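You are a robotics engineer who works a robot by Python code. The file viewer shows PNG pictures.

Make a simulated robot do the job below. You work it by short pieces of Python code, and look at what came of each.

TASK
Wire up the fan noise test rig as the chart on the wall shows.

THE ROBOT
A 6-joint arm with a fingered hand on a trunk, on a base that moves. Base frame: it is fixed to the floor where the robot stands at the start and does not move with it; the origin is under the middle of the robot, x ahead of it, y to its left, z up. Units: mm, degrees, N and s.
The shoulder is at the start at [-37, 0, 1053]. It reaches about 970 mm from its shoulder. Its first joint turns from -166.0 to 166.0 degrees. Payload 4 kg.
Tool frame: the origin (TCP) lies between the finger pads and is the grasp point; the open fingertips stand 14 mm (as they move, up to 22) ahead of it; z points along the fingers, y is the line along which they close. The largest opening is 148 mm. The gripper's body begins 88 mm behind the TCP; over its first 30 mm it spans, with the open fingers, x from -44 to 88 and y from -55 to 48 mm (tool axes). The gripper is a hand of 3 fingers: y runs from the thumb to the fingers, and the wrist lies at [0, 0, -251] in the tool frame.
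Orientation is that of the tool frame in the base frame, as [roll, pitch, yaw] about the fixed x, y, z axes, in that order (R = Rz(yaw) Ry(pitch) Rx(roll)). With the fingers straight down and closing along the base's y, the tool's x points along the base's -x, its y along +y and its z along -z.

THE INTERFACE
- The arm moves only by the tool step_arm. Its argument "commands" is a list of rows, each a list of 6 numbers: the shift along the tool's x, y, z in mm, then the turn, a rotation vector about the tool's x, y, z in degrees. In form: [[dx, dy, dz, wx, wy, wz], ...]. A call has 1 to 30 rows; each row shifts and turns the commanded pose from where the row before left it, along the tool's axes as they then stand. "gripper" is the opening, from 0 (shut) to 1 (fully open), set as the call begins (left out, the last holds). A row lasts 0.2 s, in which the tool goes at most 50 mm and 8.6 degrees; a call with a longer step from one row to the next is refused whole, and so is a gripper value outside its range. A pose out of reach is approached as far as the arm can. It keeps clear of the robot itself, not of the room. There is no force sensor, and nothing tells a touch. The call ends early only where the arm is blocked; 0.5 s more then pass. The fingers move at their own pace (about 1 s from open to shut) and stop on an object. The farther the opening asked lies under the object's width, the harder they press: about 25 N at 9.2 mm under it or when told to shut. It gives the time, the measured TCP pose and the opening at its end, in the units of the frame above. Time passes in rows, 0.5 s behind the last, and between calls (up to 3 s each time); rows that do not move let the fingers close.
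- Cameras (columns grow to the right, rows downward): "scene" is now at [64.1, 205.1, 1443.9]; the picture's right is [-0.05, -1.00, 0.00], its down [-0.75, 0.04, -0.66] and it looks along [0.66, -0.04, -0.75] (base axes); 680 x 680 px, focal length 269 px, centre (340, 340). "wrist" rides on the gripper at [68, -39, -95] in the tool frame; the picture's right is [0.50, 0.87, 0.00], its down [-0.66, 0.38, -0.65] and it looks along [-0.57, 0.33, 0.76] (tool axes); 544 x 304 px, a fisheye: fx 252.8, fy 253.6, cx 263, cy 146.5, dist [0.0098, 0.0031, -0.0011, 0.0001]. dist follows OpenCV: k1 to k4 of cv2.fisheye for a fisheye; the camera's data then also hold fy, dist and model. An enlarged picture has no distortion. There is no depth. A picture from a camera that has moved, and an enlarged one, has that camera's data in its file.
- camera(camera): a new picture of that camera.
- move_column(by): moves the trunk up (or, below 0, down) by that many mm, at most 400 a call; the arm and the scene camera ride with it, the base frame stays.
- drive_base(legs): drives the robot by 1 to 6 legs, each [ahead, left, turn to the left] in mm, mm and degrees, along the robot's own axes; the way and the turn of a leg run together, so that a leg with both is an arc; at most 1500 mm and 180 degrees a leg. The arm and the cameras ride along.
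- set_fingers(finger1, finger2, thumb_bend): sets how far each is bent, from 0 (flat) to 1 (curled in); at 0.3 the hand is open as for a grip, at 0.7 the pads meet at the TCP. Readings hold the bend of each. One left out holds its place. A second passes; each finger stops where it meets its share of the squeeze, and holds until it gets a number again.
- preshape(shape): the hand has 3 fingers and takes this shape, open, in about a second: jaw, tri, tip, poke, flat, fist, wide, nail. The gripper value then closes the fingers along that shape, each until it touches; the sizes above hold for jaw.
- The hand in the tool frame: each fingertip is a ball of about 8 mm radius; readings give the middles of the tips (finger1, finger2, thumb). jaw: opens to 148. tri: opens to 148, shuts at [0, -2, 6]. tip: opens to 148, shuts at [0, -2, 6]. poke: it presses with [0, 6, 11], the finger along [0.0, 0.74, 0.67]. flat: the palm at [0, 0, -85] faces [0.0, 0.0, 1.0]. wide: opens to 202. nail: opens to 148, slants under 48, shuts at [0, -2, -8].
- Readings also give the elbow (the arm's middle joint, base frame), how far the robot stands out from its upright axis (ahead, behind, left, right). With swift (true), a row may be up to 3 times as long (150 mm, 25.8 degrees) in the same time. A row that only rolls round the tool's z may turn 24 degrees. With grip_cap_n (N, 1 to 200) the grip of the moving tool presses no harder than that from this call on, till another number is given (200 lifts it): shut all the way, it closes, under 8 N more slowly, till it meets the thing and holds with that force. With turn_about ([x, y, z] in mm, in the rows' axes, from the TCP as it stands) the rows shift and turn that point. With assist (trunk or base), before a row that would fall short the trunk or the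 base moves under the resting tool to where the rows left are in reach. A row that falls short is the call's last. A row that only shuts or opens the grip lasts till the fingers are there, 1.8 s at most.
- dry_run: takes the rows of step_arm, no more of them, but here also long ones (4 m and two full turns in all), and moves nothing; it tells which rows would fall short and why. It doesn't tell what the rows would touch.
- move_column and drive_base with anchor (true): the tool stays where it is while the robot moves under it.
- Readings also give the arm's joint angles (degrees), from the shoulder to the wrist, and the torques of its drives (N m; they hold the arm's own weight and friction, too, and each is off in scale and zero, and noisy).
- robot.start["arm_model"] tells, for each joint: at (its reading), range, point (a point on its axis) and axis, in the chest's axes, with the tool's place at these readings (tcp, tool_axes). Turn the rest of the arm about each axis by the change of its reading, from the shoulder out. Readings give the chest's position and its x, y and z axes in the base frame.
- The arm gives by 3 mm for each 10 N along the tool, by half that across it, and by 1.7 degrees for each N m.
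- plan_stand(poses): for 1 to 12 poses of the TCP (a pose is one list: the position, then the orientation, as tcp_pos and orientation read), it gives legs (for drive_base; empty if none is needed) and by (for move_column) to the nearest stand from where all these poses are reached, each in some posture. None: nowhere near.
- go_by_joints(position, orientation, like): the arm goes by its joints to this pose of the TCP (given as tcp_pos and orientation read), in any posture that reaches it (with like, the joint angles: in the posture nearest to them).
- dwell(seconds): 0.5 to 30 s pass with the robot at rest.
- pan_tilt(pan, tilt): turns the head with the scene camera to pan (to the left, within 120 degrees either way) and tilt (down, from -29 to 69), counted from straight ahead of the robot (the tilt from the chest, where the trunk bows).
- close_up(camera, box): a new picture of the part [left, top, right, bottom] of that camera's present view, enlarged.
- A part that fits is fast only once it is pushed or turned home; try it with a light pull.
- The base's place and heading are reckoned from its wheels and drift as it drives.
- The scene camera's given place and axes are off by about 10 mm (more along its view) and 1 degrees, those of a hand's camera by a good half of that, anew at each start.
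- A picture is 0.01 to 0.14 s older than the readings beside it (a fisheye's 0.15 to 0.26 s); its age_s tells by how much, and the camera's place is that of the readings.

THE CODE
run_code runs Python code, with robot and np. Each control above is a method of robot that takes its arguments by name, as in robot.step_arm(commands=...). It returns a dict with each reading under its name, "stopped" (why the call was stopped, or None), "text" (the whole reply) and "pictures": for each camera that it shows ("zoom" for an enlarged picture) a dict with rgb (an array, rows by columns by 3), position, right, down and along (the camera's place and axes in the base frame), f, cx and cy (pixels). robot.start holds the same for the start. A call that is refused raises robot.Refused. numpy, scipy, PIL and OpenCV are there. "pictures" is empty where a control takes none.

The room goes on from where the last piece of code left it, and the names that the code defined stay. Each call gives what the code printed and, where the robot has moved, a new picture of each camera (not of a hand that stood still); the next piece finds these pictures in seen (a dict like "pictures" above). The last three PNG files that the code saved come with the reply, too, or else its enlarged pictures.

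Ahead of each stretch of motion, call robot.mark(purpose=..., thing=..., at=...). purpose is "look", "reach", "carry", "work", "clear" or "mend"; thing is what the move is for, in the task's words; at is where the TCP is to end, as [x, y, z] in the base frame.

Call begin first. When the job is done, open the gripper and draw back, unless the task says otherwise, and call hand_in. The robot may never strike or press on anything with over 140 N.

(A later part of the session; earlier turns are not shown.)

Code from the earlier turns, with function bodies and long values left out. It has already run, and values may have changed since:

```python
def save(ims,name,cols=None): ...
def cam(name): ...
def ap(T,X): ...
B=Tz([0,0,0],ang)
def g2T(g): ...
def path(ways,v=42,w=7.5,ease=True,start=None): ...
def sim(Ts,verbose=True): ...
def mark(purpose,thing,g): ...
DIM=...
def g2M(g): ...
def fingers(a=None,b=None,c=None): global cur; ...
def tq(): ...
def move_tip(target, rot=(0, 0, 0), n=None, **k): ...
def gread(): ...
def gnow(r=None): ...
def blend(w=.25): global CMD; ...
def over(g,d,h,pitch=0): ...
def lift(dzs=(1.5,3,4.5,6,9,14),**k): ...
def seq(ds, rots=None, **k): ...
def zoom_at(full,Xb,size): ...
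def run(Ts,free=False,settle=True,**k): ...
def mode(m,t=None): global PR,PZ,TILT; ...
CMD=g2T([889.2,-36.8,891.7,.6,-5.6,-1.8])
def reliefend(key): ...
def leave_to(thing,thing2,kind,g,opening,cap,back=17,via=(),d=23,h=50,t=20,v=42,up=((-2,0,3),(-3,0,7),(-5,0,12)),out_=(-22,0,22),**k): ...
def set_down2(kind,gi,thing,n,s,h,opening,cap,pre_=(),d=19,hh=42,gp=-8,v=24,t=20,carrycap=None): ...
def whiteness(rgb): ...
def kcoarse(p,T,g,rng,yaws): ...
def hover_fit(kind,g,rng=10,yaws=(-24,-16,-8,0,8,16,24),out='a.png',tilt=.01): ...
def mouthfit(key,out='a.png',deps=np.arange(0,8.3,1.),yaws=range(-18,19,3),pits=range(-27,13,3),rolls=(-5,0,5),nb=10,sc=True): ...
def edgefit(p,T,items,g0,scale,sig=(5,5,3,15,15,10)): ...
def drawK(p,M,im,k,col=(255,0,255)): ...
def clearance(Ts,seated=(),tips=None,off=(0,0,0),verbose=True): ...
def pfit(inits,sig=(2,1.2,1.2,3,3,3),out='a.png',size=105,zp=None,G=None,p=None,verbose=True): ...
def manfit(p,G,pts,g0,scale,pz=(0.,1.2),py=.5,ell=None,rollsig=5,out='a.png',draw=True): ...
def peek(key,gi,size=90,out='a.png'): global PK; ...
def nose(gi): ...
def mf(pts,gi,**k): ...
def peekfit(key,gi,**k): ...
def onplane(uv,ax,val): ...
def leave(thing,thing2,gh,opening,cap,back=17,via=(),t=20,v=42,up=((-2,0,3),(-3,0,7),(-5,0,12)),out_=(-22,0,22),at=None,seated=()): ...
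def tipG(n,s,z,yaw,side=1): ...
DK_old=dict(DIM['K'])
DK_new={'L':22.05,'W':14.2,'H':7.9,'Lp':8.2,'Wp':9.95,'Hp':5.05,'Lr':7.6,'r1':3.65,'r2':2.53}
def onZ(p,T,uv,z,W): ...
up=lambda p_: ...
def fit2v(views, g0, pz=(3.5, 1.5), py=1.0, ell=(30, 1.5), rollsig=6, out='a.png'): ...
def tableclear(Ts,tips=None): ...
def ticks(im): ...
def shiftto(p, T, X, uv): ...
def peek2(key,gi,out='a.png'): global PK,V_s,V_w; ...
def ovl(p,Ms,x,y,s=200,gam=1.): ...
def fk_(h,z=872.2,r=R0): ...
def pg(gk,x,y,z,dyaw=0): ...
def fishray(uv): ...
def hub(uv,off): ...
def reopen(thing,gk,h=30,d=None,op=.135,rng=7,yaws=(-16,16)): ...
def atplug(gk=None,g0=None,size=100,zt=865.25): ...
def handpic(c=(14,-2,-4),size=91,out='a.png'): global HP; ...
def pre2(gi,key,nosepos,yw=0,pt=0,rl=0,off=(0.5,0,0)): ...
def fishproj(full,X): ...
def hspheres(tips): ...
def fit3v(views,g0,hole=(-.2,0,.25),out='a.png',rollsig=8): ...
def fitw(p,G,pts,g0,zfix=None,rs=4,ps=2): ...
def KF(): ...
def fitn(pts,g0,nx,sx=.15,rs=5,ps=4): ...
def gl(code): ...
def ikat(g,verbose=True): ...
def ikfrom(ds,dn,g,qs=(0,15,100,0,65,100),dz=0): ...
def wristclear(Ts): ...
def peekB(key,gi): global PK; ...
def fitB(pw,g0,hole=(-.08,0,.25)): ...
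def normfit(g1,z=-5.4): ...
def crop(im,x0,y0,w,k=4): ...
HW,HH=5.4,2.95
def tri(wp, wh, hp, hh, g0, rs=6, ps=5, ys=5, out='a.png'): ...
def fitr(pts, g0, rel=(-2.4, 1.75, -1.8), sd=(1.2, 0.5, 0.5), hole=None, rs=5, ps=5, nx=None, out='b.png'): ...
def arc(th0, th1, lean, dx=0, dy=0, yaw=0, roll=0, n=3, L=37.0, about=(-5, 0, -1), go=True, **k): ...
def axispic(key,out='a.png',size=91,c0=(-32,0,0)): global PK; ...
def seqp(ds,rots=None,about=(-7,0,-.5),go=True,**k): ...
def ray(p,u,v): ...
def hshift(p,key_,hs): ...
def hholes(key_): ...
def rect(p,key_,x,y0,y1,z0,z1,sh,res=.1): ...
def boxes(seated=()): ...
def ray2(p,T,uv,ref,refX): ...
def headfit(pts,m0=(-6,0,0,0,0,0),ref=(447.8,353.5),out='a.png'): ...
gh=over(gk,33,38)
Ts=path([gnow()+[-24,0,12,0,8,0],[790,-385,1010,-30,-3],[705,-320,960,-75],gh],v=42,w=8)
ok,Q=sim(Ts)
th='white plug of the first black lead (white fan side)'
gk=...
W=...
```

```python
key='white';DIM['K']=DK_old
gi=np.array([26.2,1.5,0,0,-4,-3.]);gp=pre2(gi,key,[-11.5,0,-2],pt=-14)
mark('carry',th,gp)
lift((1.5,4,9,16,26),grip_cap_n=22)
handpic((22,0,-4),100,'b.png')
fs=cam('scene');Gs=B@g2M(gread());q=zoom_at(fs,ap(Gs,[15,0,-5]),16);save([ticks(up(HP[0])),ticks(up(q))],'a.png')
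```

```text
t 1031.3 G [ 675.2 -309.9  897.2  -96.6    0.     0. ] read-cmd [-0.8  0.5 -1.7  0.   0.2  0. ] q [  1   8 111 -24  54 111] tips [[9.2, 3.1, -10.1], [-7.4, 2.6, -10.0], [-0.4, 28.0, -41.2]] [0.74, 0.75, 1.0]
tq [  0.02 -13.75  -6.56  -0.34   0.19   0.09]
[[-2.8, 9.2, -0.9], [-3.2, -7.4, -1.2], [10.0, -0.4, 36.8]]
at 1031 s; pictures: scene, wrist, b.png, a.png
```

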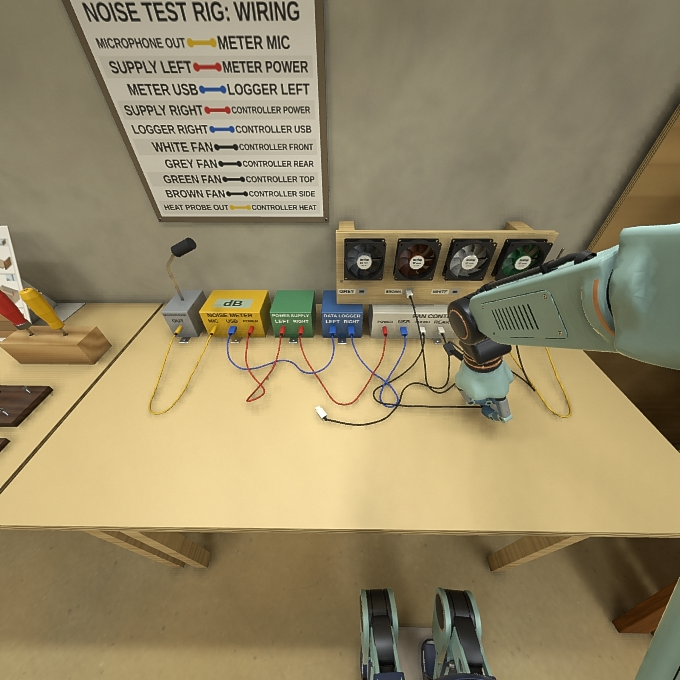

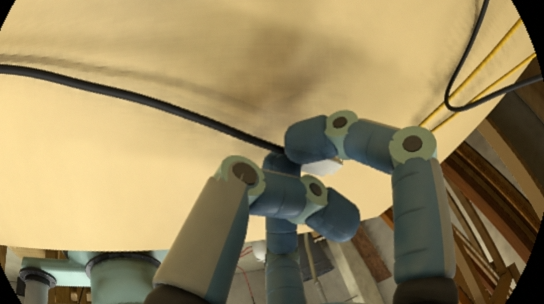

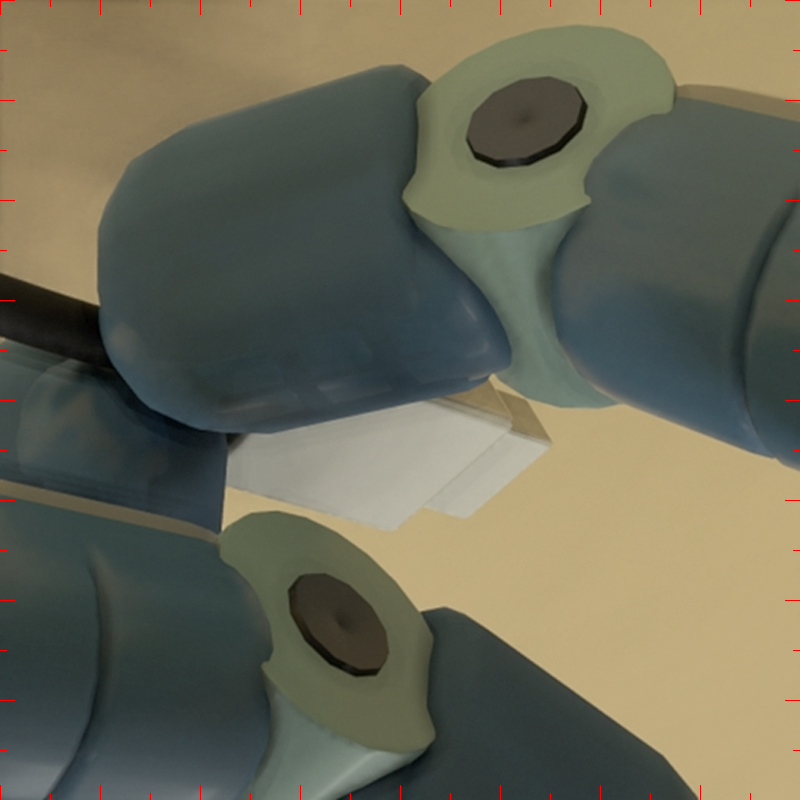

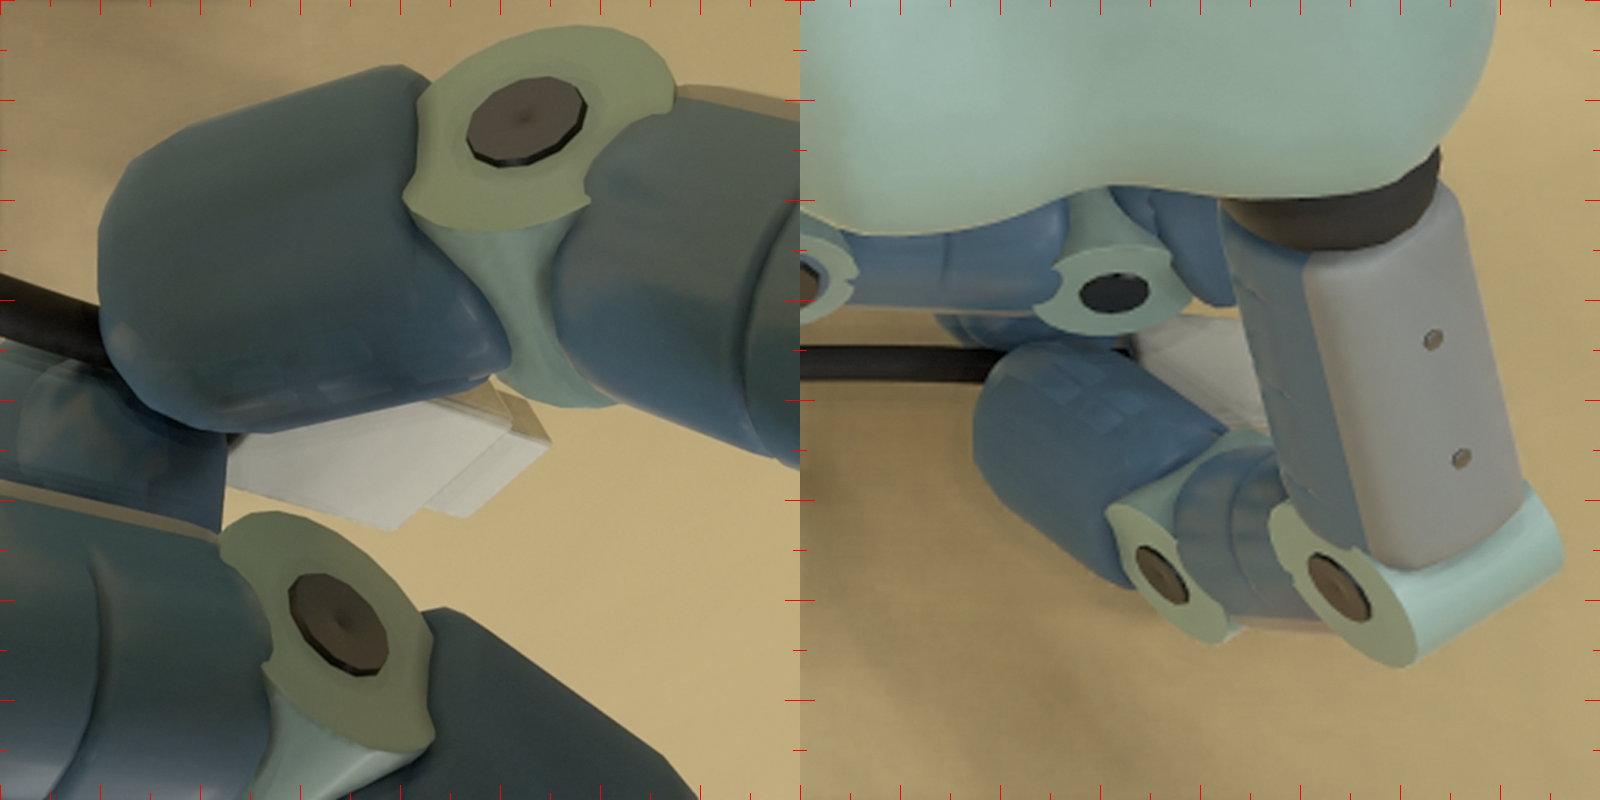

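```python
p,G=HP
pts=[('FR',(393,532)),('PR',(468,518)),('PL',(553,443)),('FL',(514,425)),('right',(226,485)),('left',(440,399)),('pright',(425,507))]
g1=fitw(p,G,pts,np.array([26,0,0,-5,-3,0.]),zfix=-.5,rs=5,ps=5);print(ap(g2M(g1),[-29,0,0]))
gi=g1.copy();gp=pre2(gi,key,[-12,0,-3],pt=-13);print(gp)
for th_ in(12,14,16,18):
    g=pre2(gi,key,[2.5,0,0],pt=-th_);print(th_,g.round(1),end=' ');clearance([g2T(g)]);wristclear([g2T(g)])
ways=[[690,-318,945,-80],[750,-318,1000,-42,-2],[830,-307,1000,-4,-6],gp]
Ts=path(ways,v=34,w=7.5);sim(Ts);clearance(Ts,('brown','green'));wristclear(Ts)
```

```text
[27.  -0.7 -0.5 -3.6 -5.7  0.8] cost 20.1 [[-30.2, 8.1, 2.5], [-29.6, -8.5, 2.4]]
[-1.83  1.1  -3.41]
[ 907.52 -302.74  986.31    3.5    -7.28   -1.2 ]
12 [ 921.9 -302.7  989.9    3.5   -6.3   -1.1] {'board': (15.3, 0, 24), 'fan_brown': (16.0, 0, 9), 'fan_white': (-5.2, 0, 25), 'fan_green': (15.3, 0, 24)}
wrist {'board': (28.5, 0, 0), 'fan_white': (3.5, 0, 0)}
14 [ 922.1 -302.7  988.7    3.5   -8.3   -1.3] {'board': (16.5, 0, 20), 'fan_brown': (16.8, 0, 9), 'fan_white': (-3.5, 0, 25), 'fan_green': (15.7, 0, 24)}
wrist {'board': (30.7, 0, 0), 'fan_white': (5.7, 0, 0)}
16 [ 922.3 -302.7  987.5    3.5  -10.3   -1.4] {'board': (17.1, 0, 20), 'fan_brown': (17.6, 0, 9), 'fan_white': (-1.7, 0, 25), 'fan_green': (16.3, 0, 24)}
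wrist {'board': (32.9, 0, 0), 'fan_white': (7.9, 0, 0)}
18 [ 922.6 -302.7  986.3    3.6  -12.3   -1.5] {'ctrl': (24.8, 0, 0), 'board': (17.8, 0, 20), 'fan_brown': (18.6, 0, 9), 'fan_white': (0.1, 0, 25), 'fan_green': (16.9, 0, 24)}
wrist {'board': (35.0, 0, 0), 'fan_white': (10.0, 0, 0)}
sim ok True n 16 end [ 10.  19.  79.  10.  44. -19.   0.] min [  1.  -0.  79. -25.  40. -19.   0.] max [ 11.  19. 111.  10.  54. 111.   0.] min|J6| 40.0 maxstep [ 1.  5.  7.  6.  2. 12.]
{'fan_white': (8.4, 16, 24), 'fan_brown': (24.5, 16, 9), 'fan_green': (21.2, 16, 24)}
wrist {'fan_white': (19.1, 16, 0)}
at 1031 s; pictures: none, as the robot has not moved
```

```python
gp=np.array([907.5,-302.7,983.8,2,-9.5,0])
ways[-1]=gp;Ts=path(ways,v=34,w=7.5)
mark('carry',th,gp);run(Ts,free=True);tq()
peek2(key,gi)
save([crop(up(PK['p']),370,300,200),crop(up(PK['p']),480,300,200)],'c.png')
```

```text
t 1035.1 G [ 908.3 -302.4  983.5    2.    -9.5    0. ] read-cmd [ 2.4  0.8 -0.8  0.  -0.1  0.1] q [ 10  18  82  13  40 -20] tips [[9.2, 3.1, -10.1], [-7.7, 2.2, -10.3], [-0.4, 28.0, -41.2]] [0.74, 0.75, 1.0]
tq [  0.49 -19.43  -7.66   0.26  -0.55   0.02]
nose [-9.28 -1.13 -4.53] ypr [ -1.7 -15.1   1.4] G [-43.8  -1.1 -10.6] tips [[-46.7, 8.0, -11.9], [-47.0, -8.9, -12.2]]
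at 1035 s; pictures: scene, wrist, a.png, b.png, c.png
```

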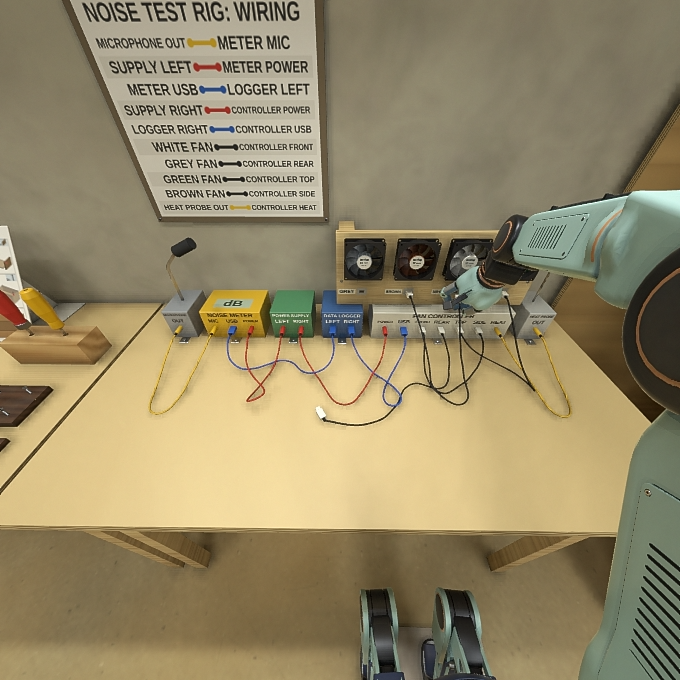

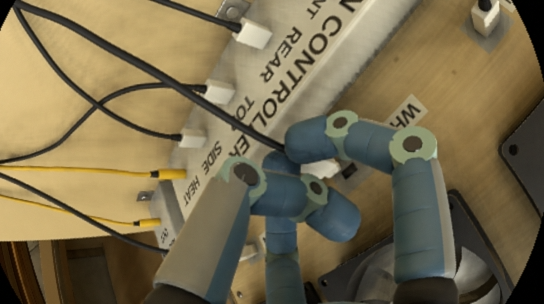

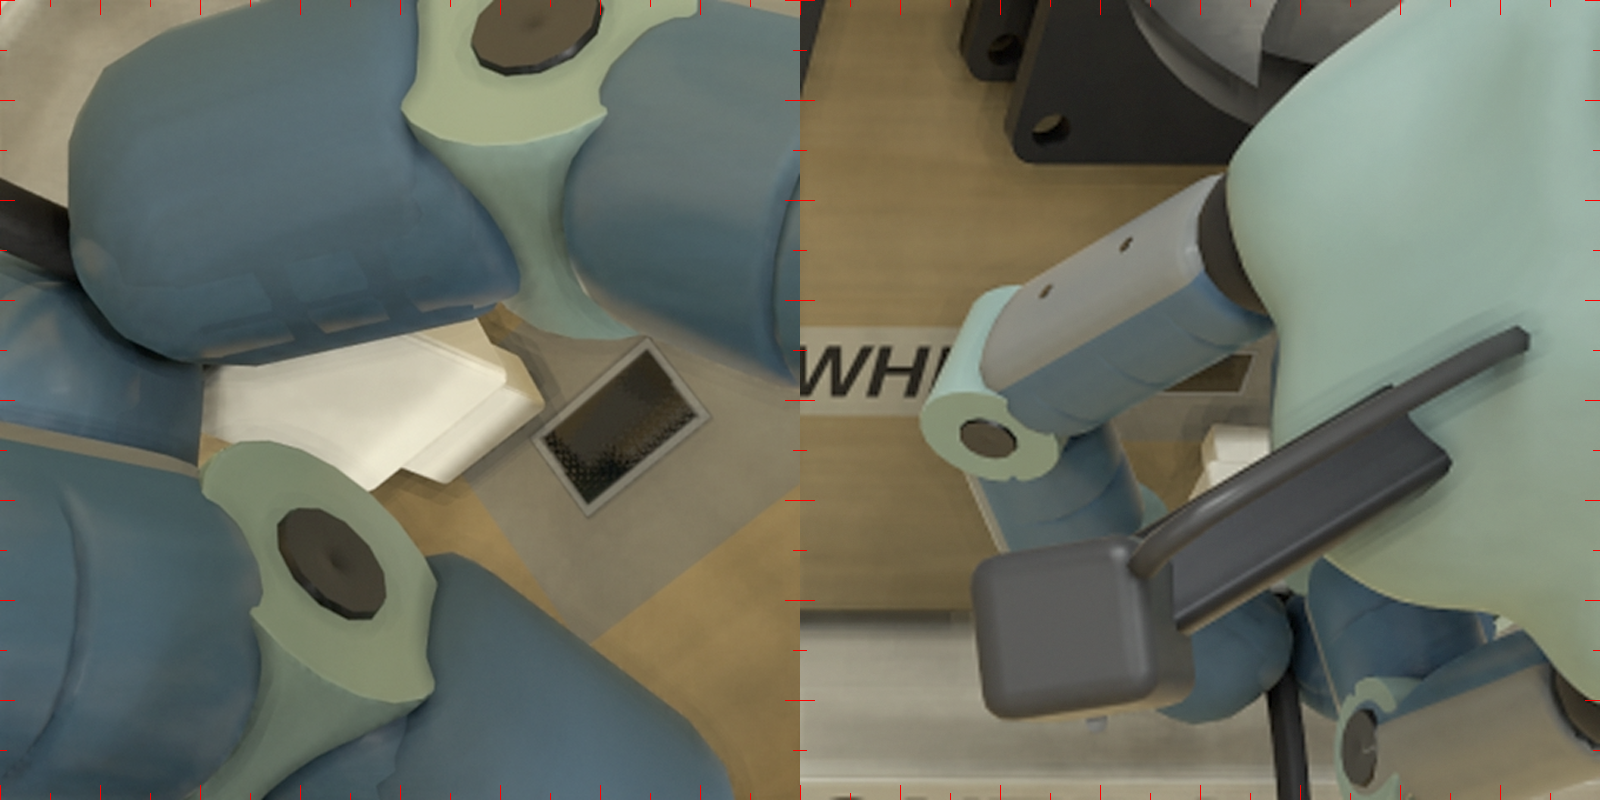

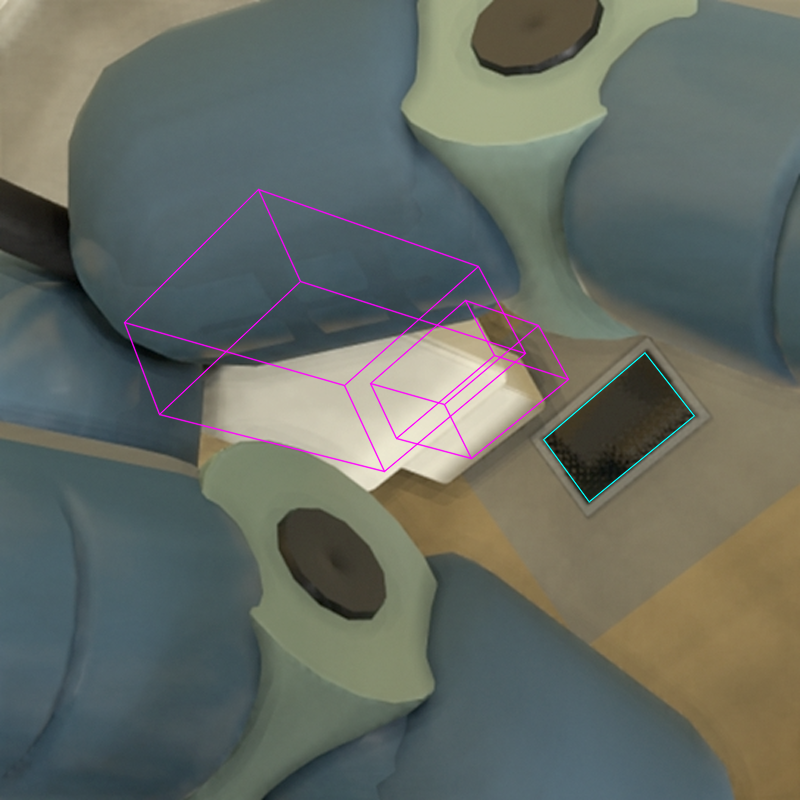

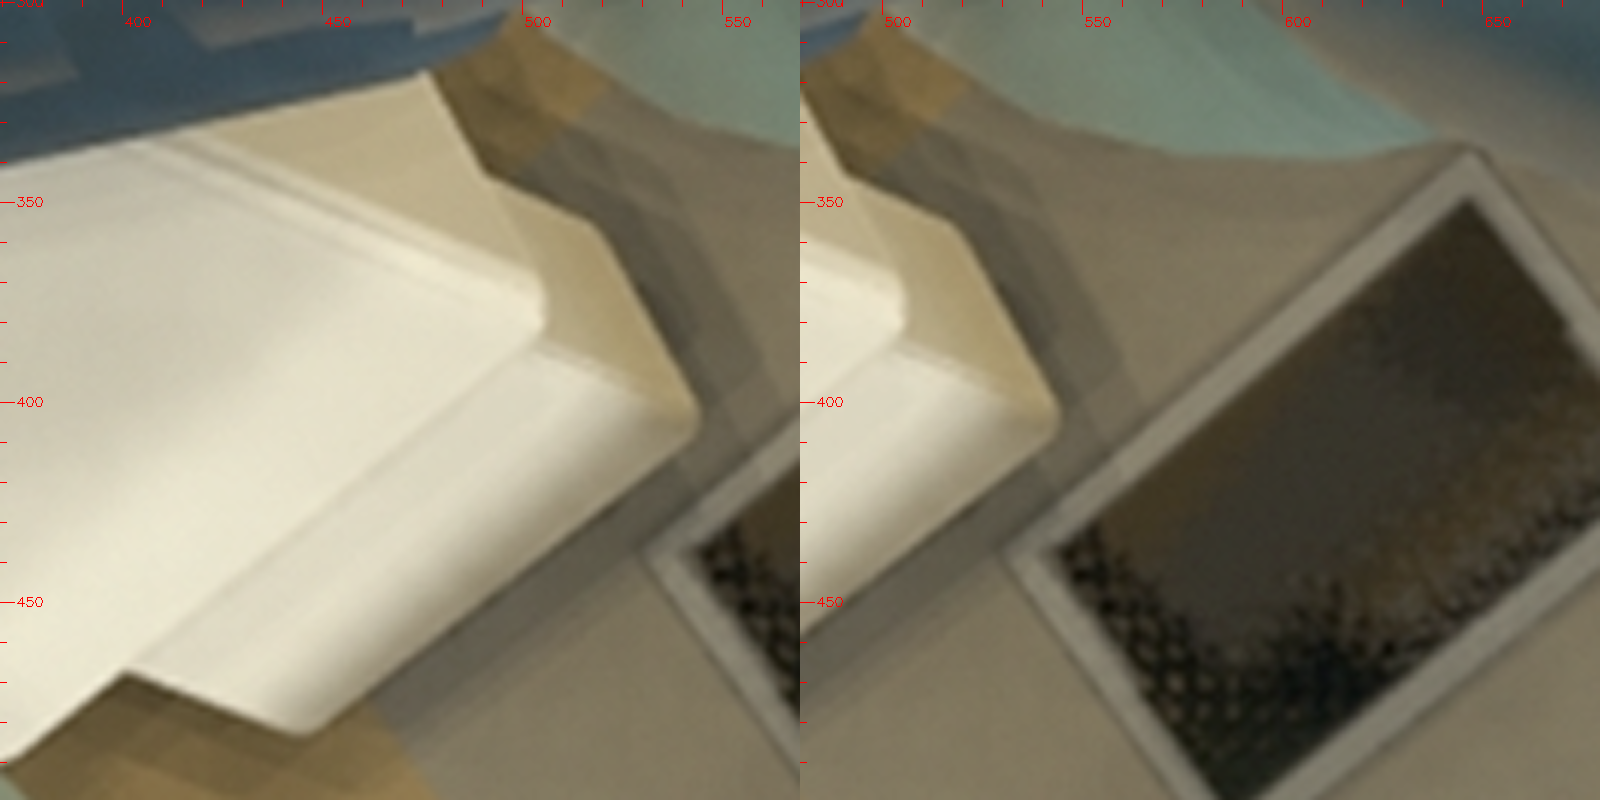

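```python
save([crop(up(PK['q']),330,330,200)],'a.png')
```

```text
at 1035 s; pictures: a.png
```

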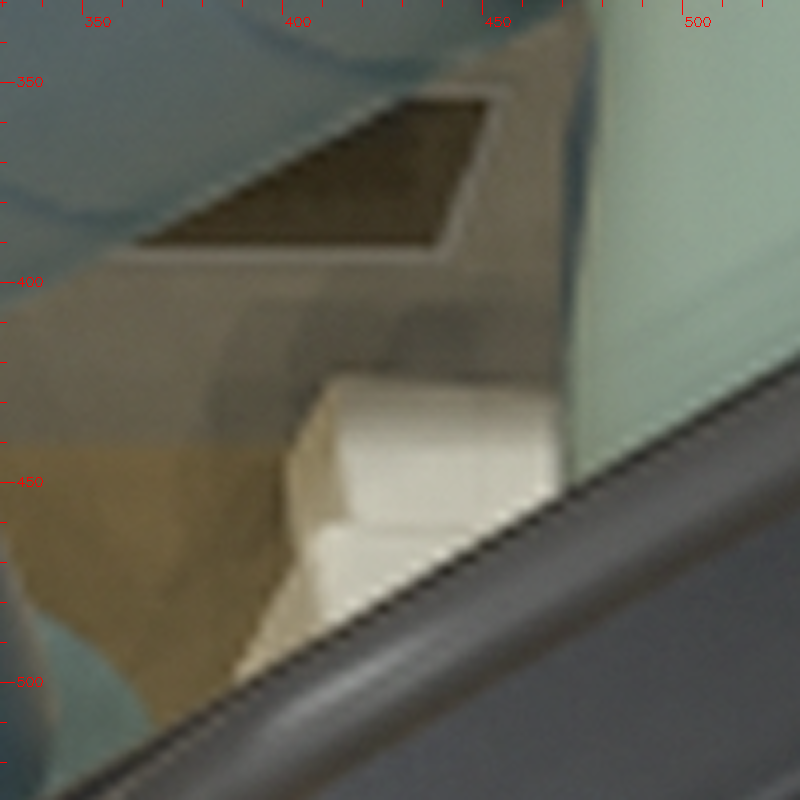

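```python
HW=5.52;HC=dict(TL=(0,HW,HH),TR=(0,-HW,HH),BR=(0,-HW,-HH),BL=(0,HW,-HH))
wp=[('PR',(445,485)),('PL',(546,405)),('PLb',(518.5,355)),('FL',(508,378)),('left',(413,335)),('pright',(402,467)),('front',(375,488)),('right',(203,433))]
hp=[('PL',(412.5,423)),('pfront',(465,425.5)),('FL',(406,460.5)),('PLb',(400,446)),('front',(446,462)),('pleft',(417,455))]
g1=tri(wp,[('BR',(540,437.5)),('BL',(646.5,349))],hp,[('TR',(452.5,354)),('BR',(438.5,391))],gi+[0,-2,1,-6,-3,0]);print(ap(g2M(g1),[-29,0,0]))
```

```text
shift [-0.02 -0.14] res [ 1.   0.5 -1.  -0.5]
shift [1.1  0.49] res [-0.7 -0.1  0.7  0.1]
gi [25.7 -2.   0.7 -7.9 -6.  -0.2] sd [0.2 0.1 0.1 0.3 0.3 0.3] res [ 2.3  0.2  3.3  0.6  0.9 -2.4  3.2 -3.1  3.  -2.1  4.7 -3.1  1.9 -1.   0.4  3.6 -1.   1.5  1.   0.3 -3.8  0.4  0.5 -0.2 -0.2  0.1  0. ] [[-29.7, 7.2, 1.6], [-28.3, -9.7, 1.3]]
nose [-10.73  -3.09  -3.5 ] ypr [ -6.2 -15.4   1.2] G [-43.8  -1.1 -10.6] tips [[-46.7, 8.0, -11.9], [-47.0, -8.9, -12.2]]
[-2.85  1.98 -2.38]
at 1035 s; pictures: a.png
```

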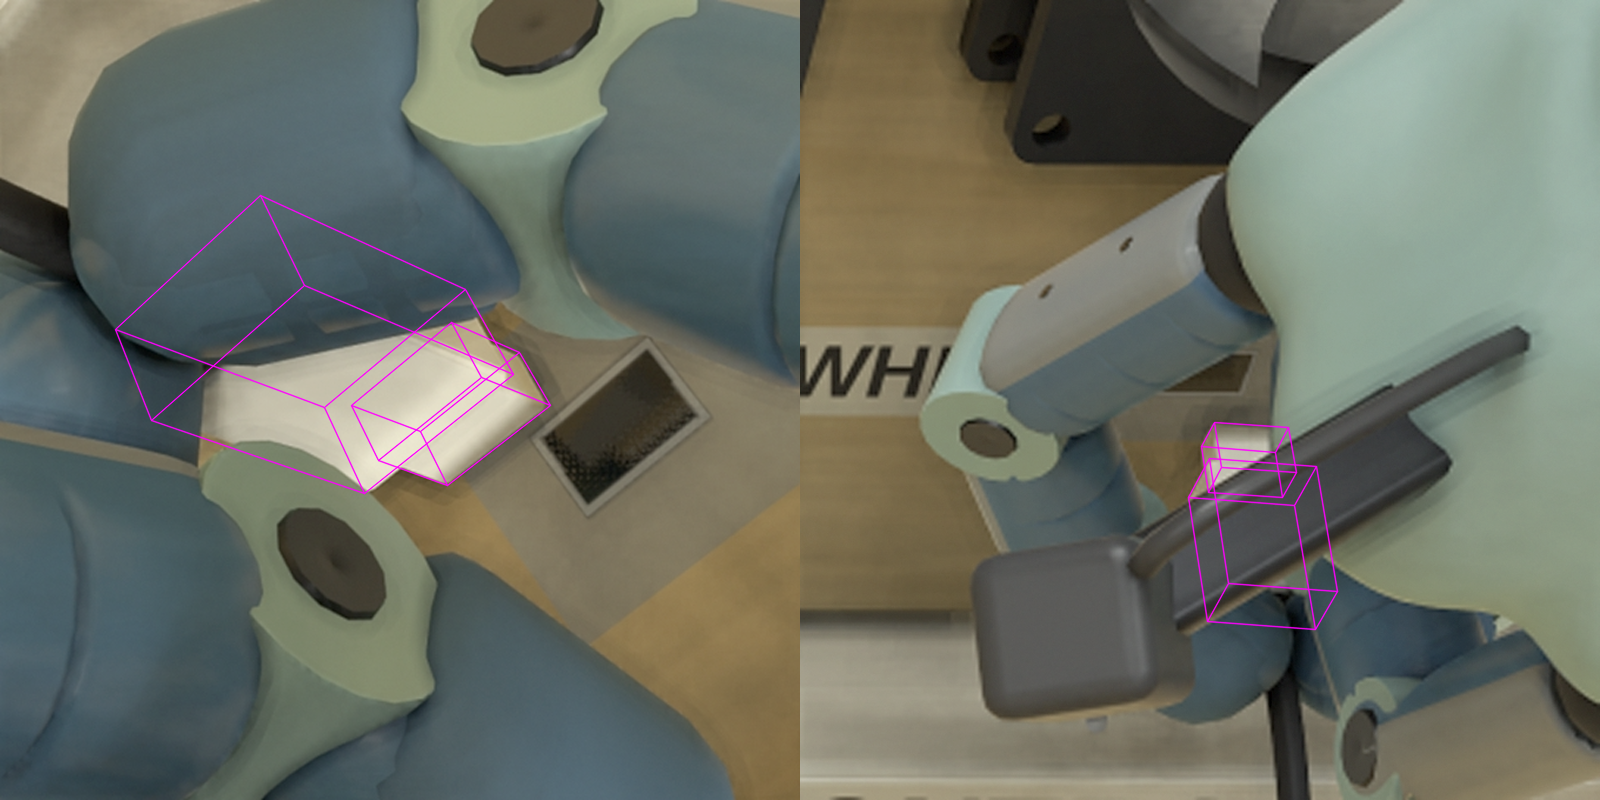

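```python
gi=g1
for yw in(-5,-3):
  for th_ in(16,18,20):
    g=pre2(gi,key,[2.3,0,0],pt=-th_,yw=yw);print(yw,th_,g.round(1),end=' ');clearance([g2T(g)])
```

```text
-5 16 [ 923.5 -300.5  986.7    3.1   -9.9   -1.2] {'board': (16.3, 0, 20), 'fan_brown': (15.4, 0, 9), 'fan_white': (-2.5, 0, 25), 'fan_green': (18.3, 0, 24)}
-5 18 [ 923.8 -300.5  985.5    3.1  -11.9   -1.5] {'ctrl': (24.0, 0, 0), 'board': (16.9, 0, 20), 'fan_brown': (16.3, 0, 9), 'fan_white': (-0.7, 0, 25), 'fan_green': (18.9, 0, 24)}
-5 20 [ 924.1 -300.5  984.4    3.2  -13.9   -1.8] {'ctrl': (22.8, 0, 0), 'board': (17.5, 0, 20), 'fan_brown': (17.4, 0, 9), 'fan_white': (1.1, 0, 25), 'fan_green': (19.6, 0, 24)}
-3 16 [ 923.5 -301.6  986.7    5.1   -9.9   -1.2] {'board': (15.1, 0, 20), 'fan_brown': (17.1, 0, 9), 'fan_white': (-3.9, 0, 25), 'fan_green': (17.1, 0, 24)}
-3 18 [ 923.7 -301.7  985.5    5.1  -11.9   -1.5] {'ctrl': (24.0, 0, 0), 'board': (15.7, 0, 20), 'fan_brown': (18.1, 0, 9), 'fan_white': (-2.1, 0, 25), 'fan_green': (17.6, 0, 24)}
-3 20 [ 924.1 -301.7  984.4    5.2  -13.9   -1.8] {'ctrl': (22.8, 0, 0), 'board': (16.3, 0, 20), 'fan_brown': (19.1, 0, 9), 'fan_white': (-0.2, 0, 25), 'fan_green': (18.3, 0, 24)}
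at 1035 s; pictures: none, as the robot has not moved
```

```python
mark('work',th,gnow()+[26,0,14,0,-24,0])
move_tip([-2.6,0.0,0.0],rot=(-1.0,-3.5,1.2),n=2,grip_cap_n=24);tq()
peek2(key,gi)
save([crop(up(PK['p']),400,320,200),crop(up(PK['q']),330,320,200)],'b.png')
clearance([CMD]);
```

```text
move [8.59 2.27 1.47]
t 1035.9 G [ 916.9 -300.2  985.     3.4  -13.    -1.2] read-cmd [ 0.1 -0.5 -2.  -0.3  0.2  0.2] q [ 10  18  83  14  35 -22] tips [[9.2, 3.1, -10.1], [-7.7, 2.2, -10.3], [-0.4, 28.0, -41.2]] [0.74, 0.75, 1.0]
tq [  0.67 -19.34  -7.66   0.2   -0.58   0.08]
nose [-3.71 -0.4  -0.68] ypr [ -5.2 -18.9   0.7] G [-36.3   1.   -9.7] tips [[-39.3, 10.0, -11.4], [-39.3, -6.9, -11.4]]
{'ctrl': (24.1, 0, 15), 'board': (24.0, 0, 20), 'fan_brown': (20.1, 0, 9), 'fan_white': (5.1, 0, 24), 'fan_green': (21.3, 0, 24)}
at 1036 s; pictures: scene, wrist, a.png, b.png
```

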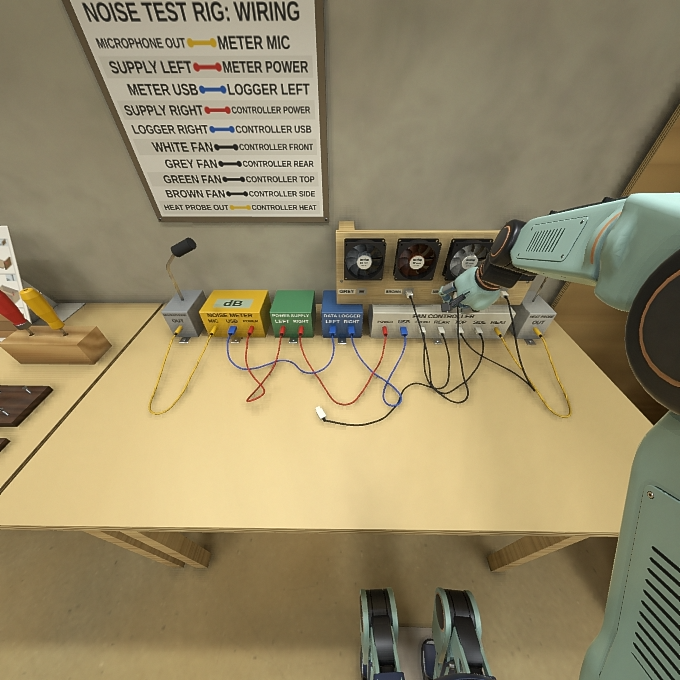

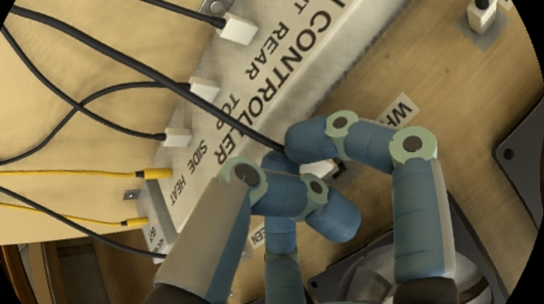

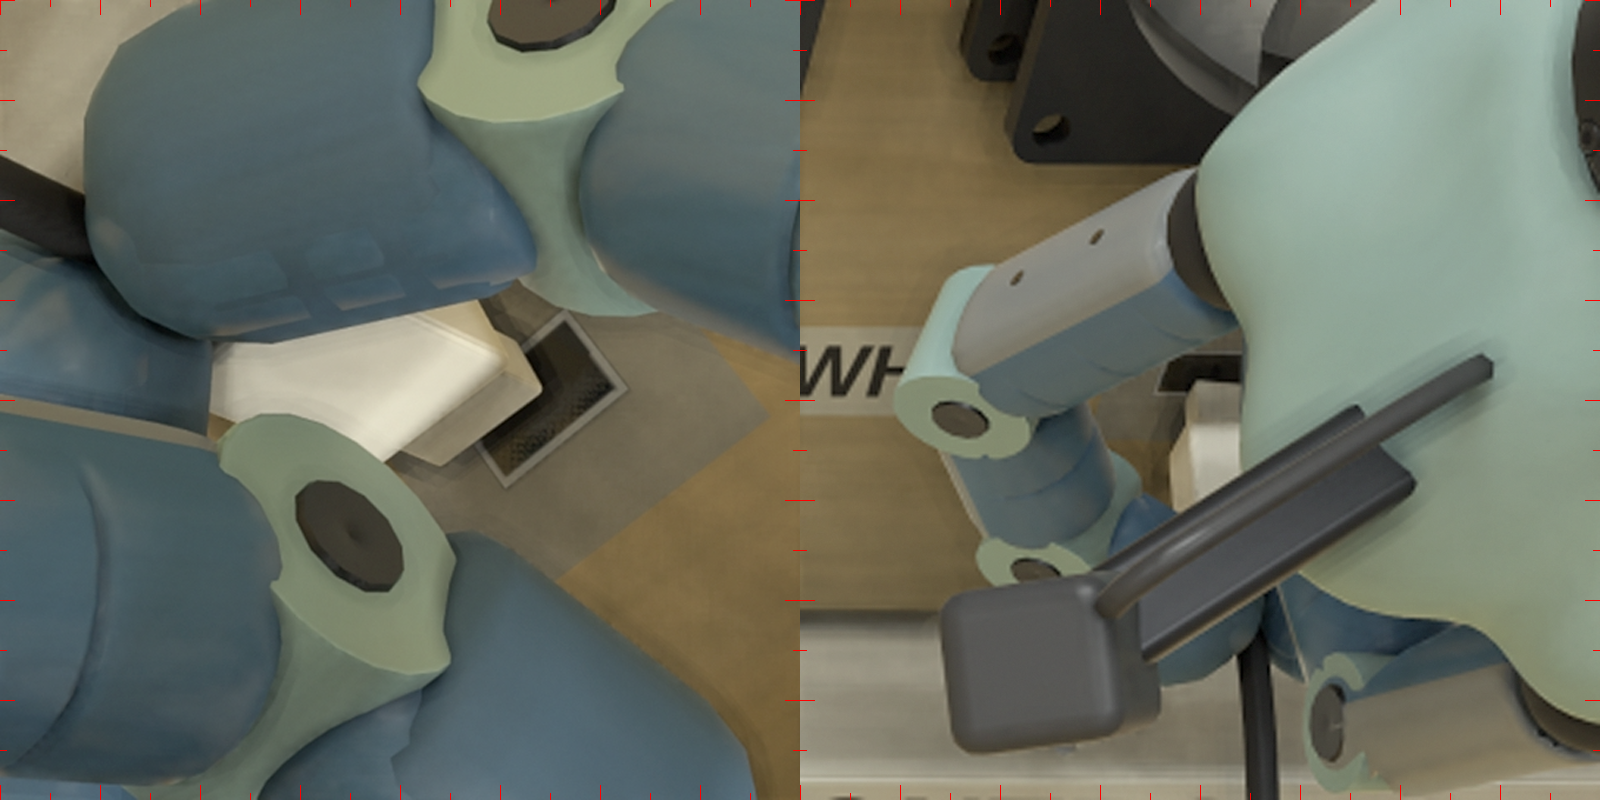

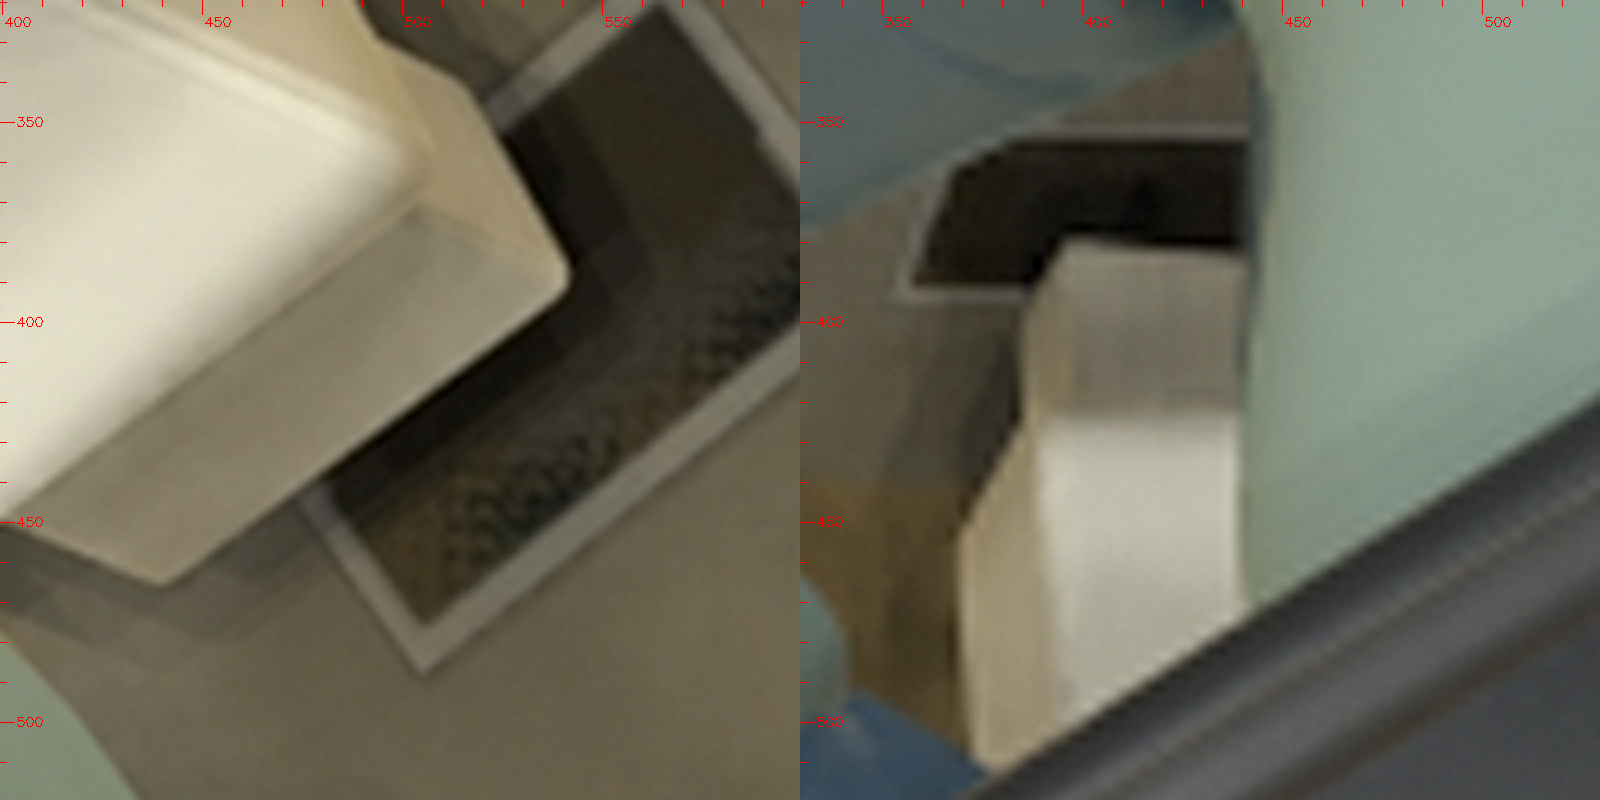

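```python
wp=[('PR',(440,466.5)),('PL',(544,390)),('PLb',(516,341)),('FL',(507,361)),('left',(440,325)),('pright',(400,450)),('front',(400,446)),('right',(212,416))]
hp=[('PL',(395.5,379)),('pfront',(440,382)),('PLb',(385,399)),('left',(395,495)),('FLb',(369,454)),('leftb',(373,510))]
g1=tri(wp,[('TR',(505.5,476)),('BL',(565,320))],hp,[('BL',(357,391)),('TL',(370.7,354))],gi+[0,-1,0,-2,0,0]);print(ap(g2M(g1),[-29,0,0]))
```

```text
shift [0.03 0.02] res [ 0.8 -1.1 -0.8  1. ]
shift [1.   0.52] res [ 0.8  0.1 -0.8 -0.1]
gi [ 26.8  -4.1  -0.7 -10.4  -5.4   0. ] sd [0.2 0.1 0.1 0.3 0.4 0.3] res [ 1.2  1.5  0.5  1.4 -1.1 -2.1  3.6 -1.2 -0.7 -1.9  1.9  1.7  0.4 -0.8  0.3 -1.8  2.9 -0.6 -0.  -1.2 -3.1 -0.1  0.1  0.1  0.2 -0.2 -0.2] [[-31.3, 7.8, 2.7], [-29.2, -9.0, 2.4]]
nose [-2.28 -2.82 -1.86] ypr [ -7.8 -18.2   1.4] G [-36.3   1.   -9.7] tips [[-39.3, 10.0, -11.4], [-39.3, -6.9, -11.4]]
[-1.63  1.1  -3.42]
at 1036 s; pictures: a.png
```

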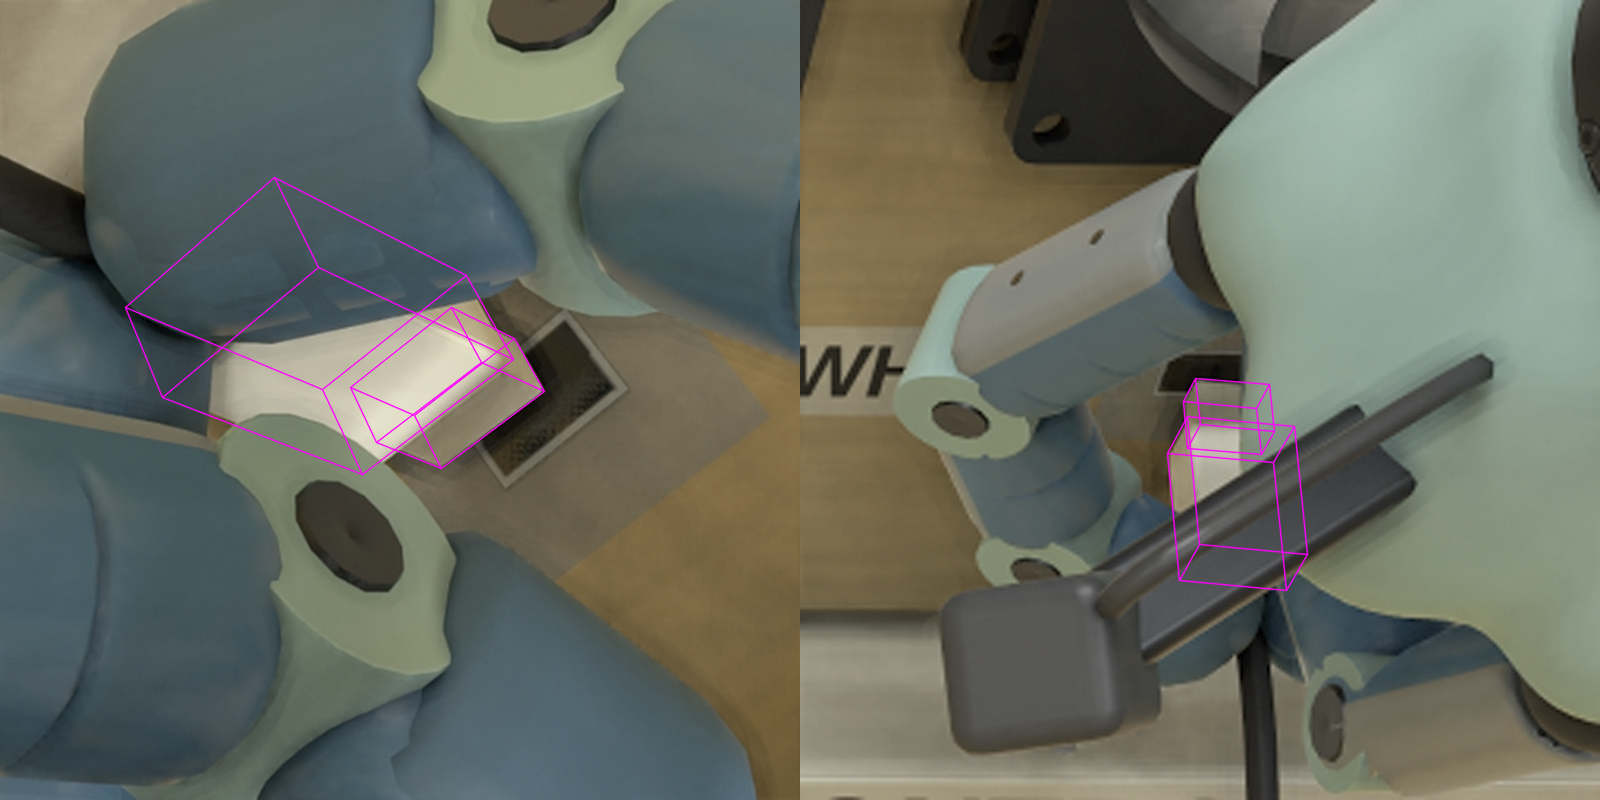

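```python
gi=g1+np.array([-.35,.2,.2,0,0,0])
seq([[0,1.4,1.0],[0.2,1.15,.75]],[(-.5,0,0),(-.5,0,0)]);tq()
peek2(key,gi)
save([crop(up(PK['p']),400,300,200),crop(up(PK['q']),330,320,200)],'b.png')
clearance([CMD]);
```

```text
t 1036.7 G [ 917.1 -297.6  986.8    3.7  -12.9   -2.2] read-cmd [ 0.1  0.5 -0.6 -0.1  0.1  0. ] q [  9  18  84  12  35 -20] tips [[9.2, 3.1, -10.1], [-7.7, 2.2, -10.3], [-0.4, 28.0, -41.2]] [0.74, 0.75, 1.0]
tq [  0.27 -18.99  -8.16   0.08  -0.57   0.11]
nose [-2.7  -0.07 -0.  ] ypr [ -7.6 -18.3   0.6] G [-36.3   3.4  -8. ] tips [[-39.3, 12.5, -9.8], [-39.3, -4.5, -9.6]]
{'board': (23.8, 0, 20), 'fan_brown': (17.4, 0, 9), 'fan_white': (3.3, 0, 24), 'fan_green': (23.3, 0, 24)}
at 1037 s; pictures: scene, wrist, a.png, b.png
```

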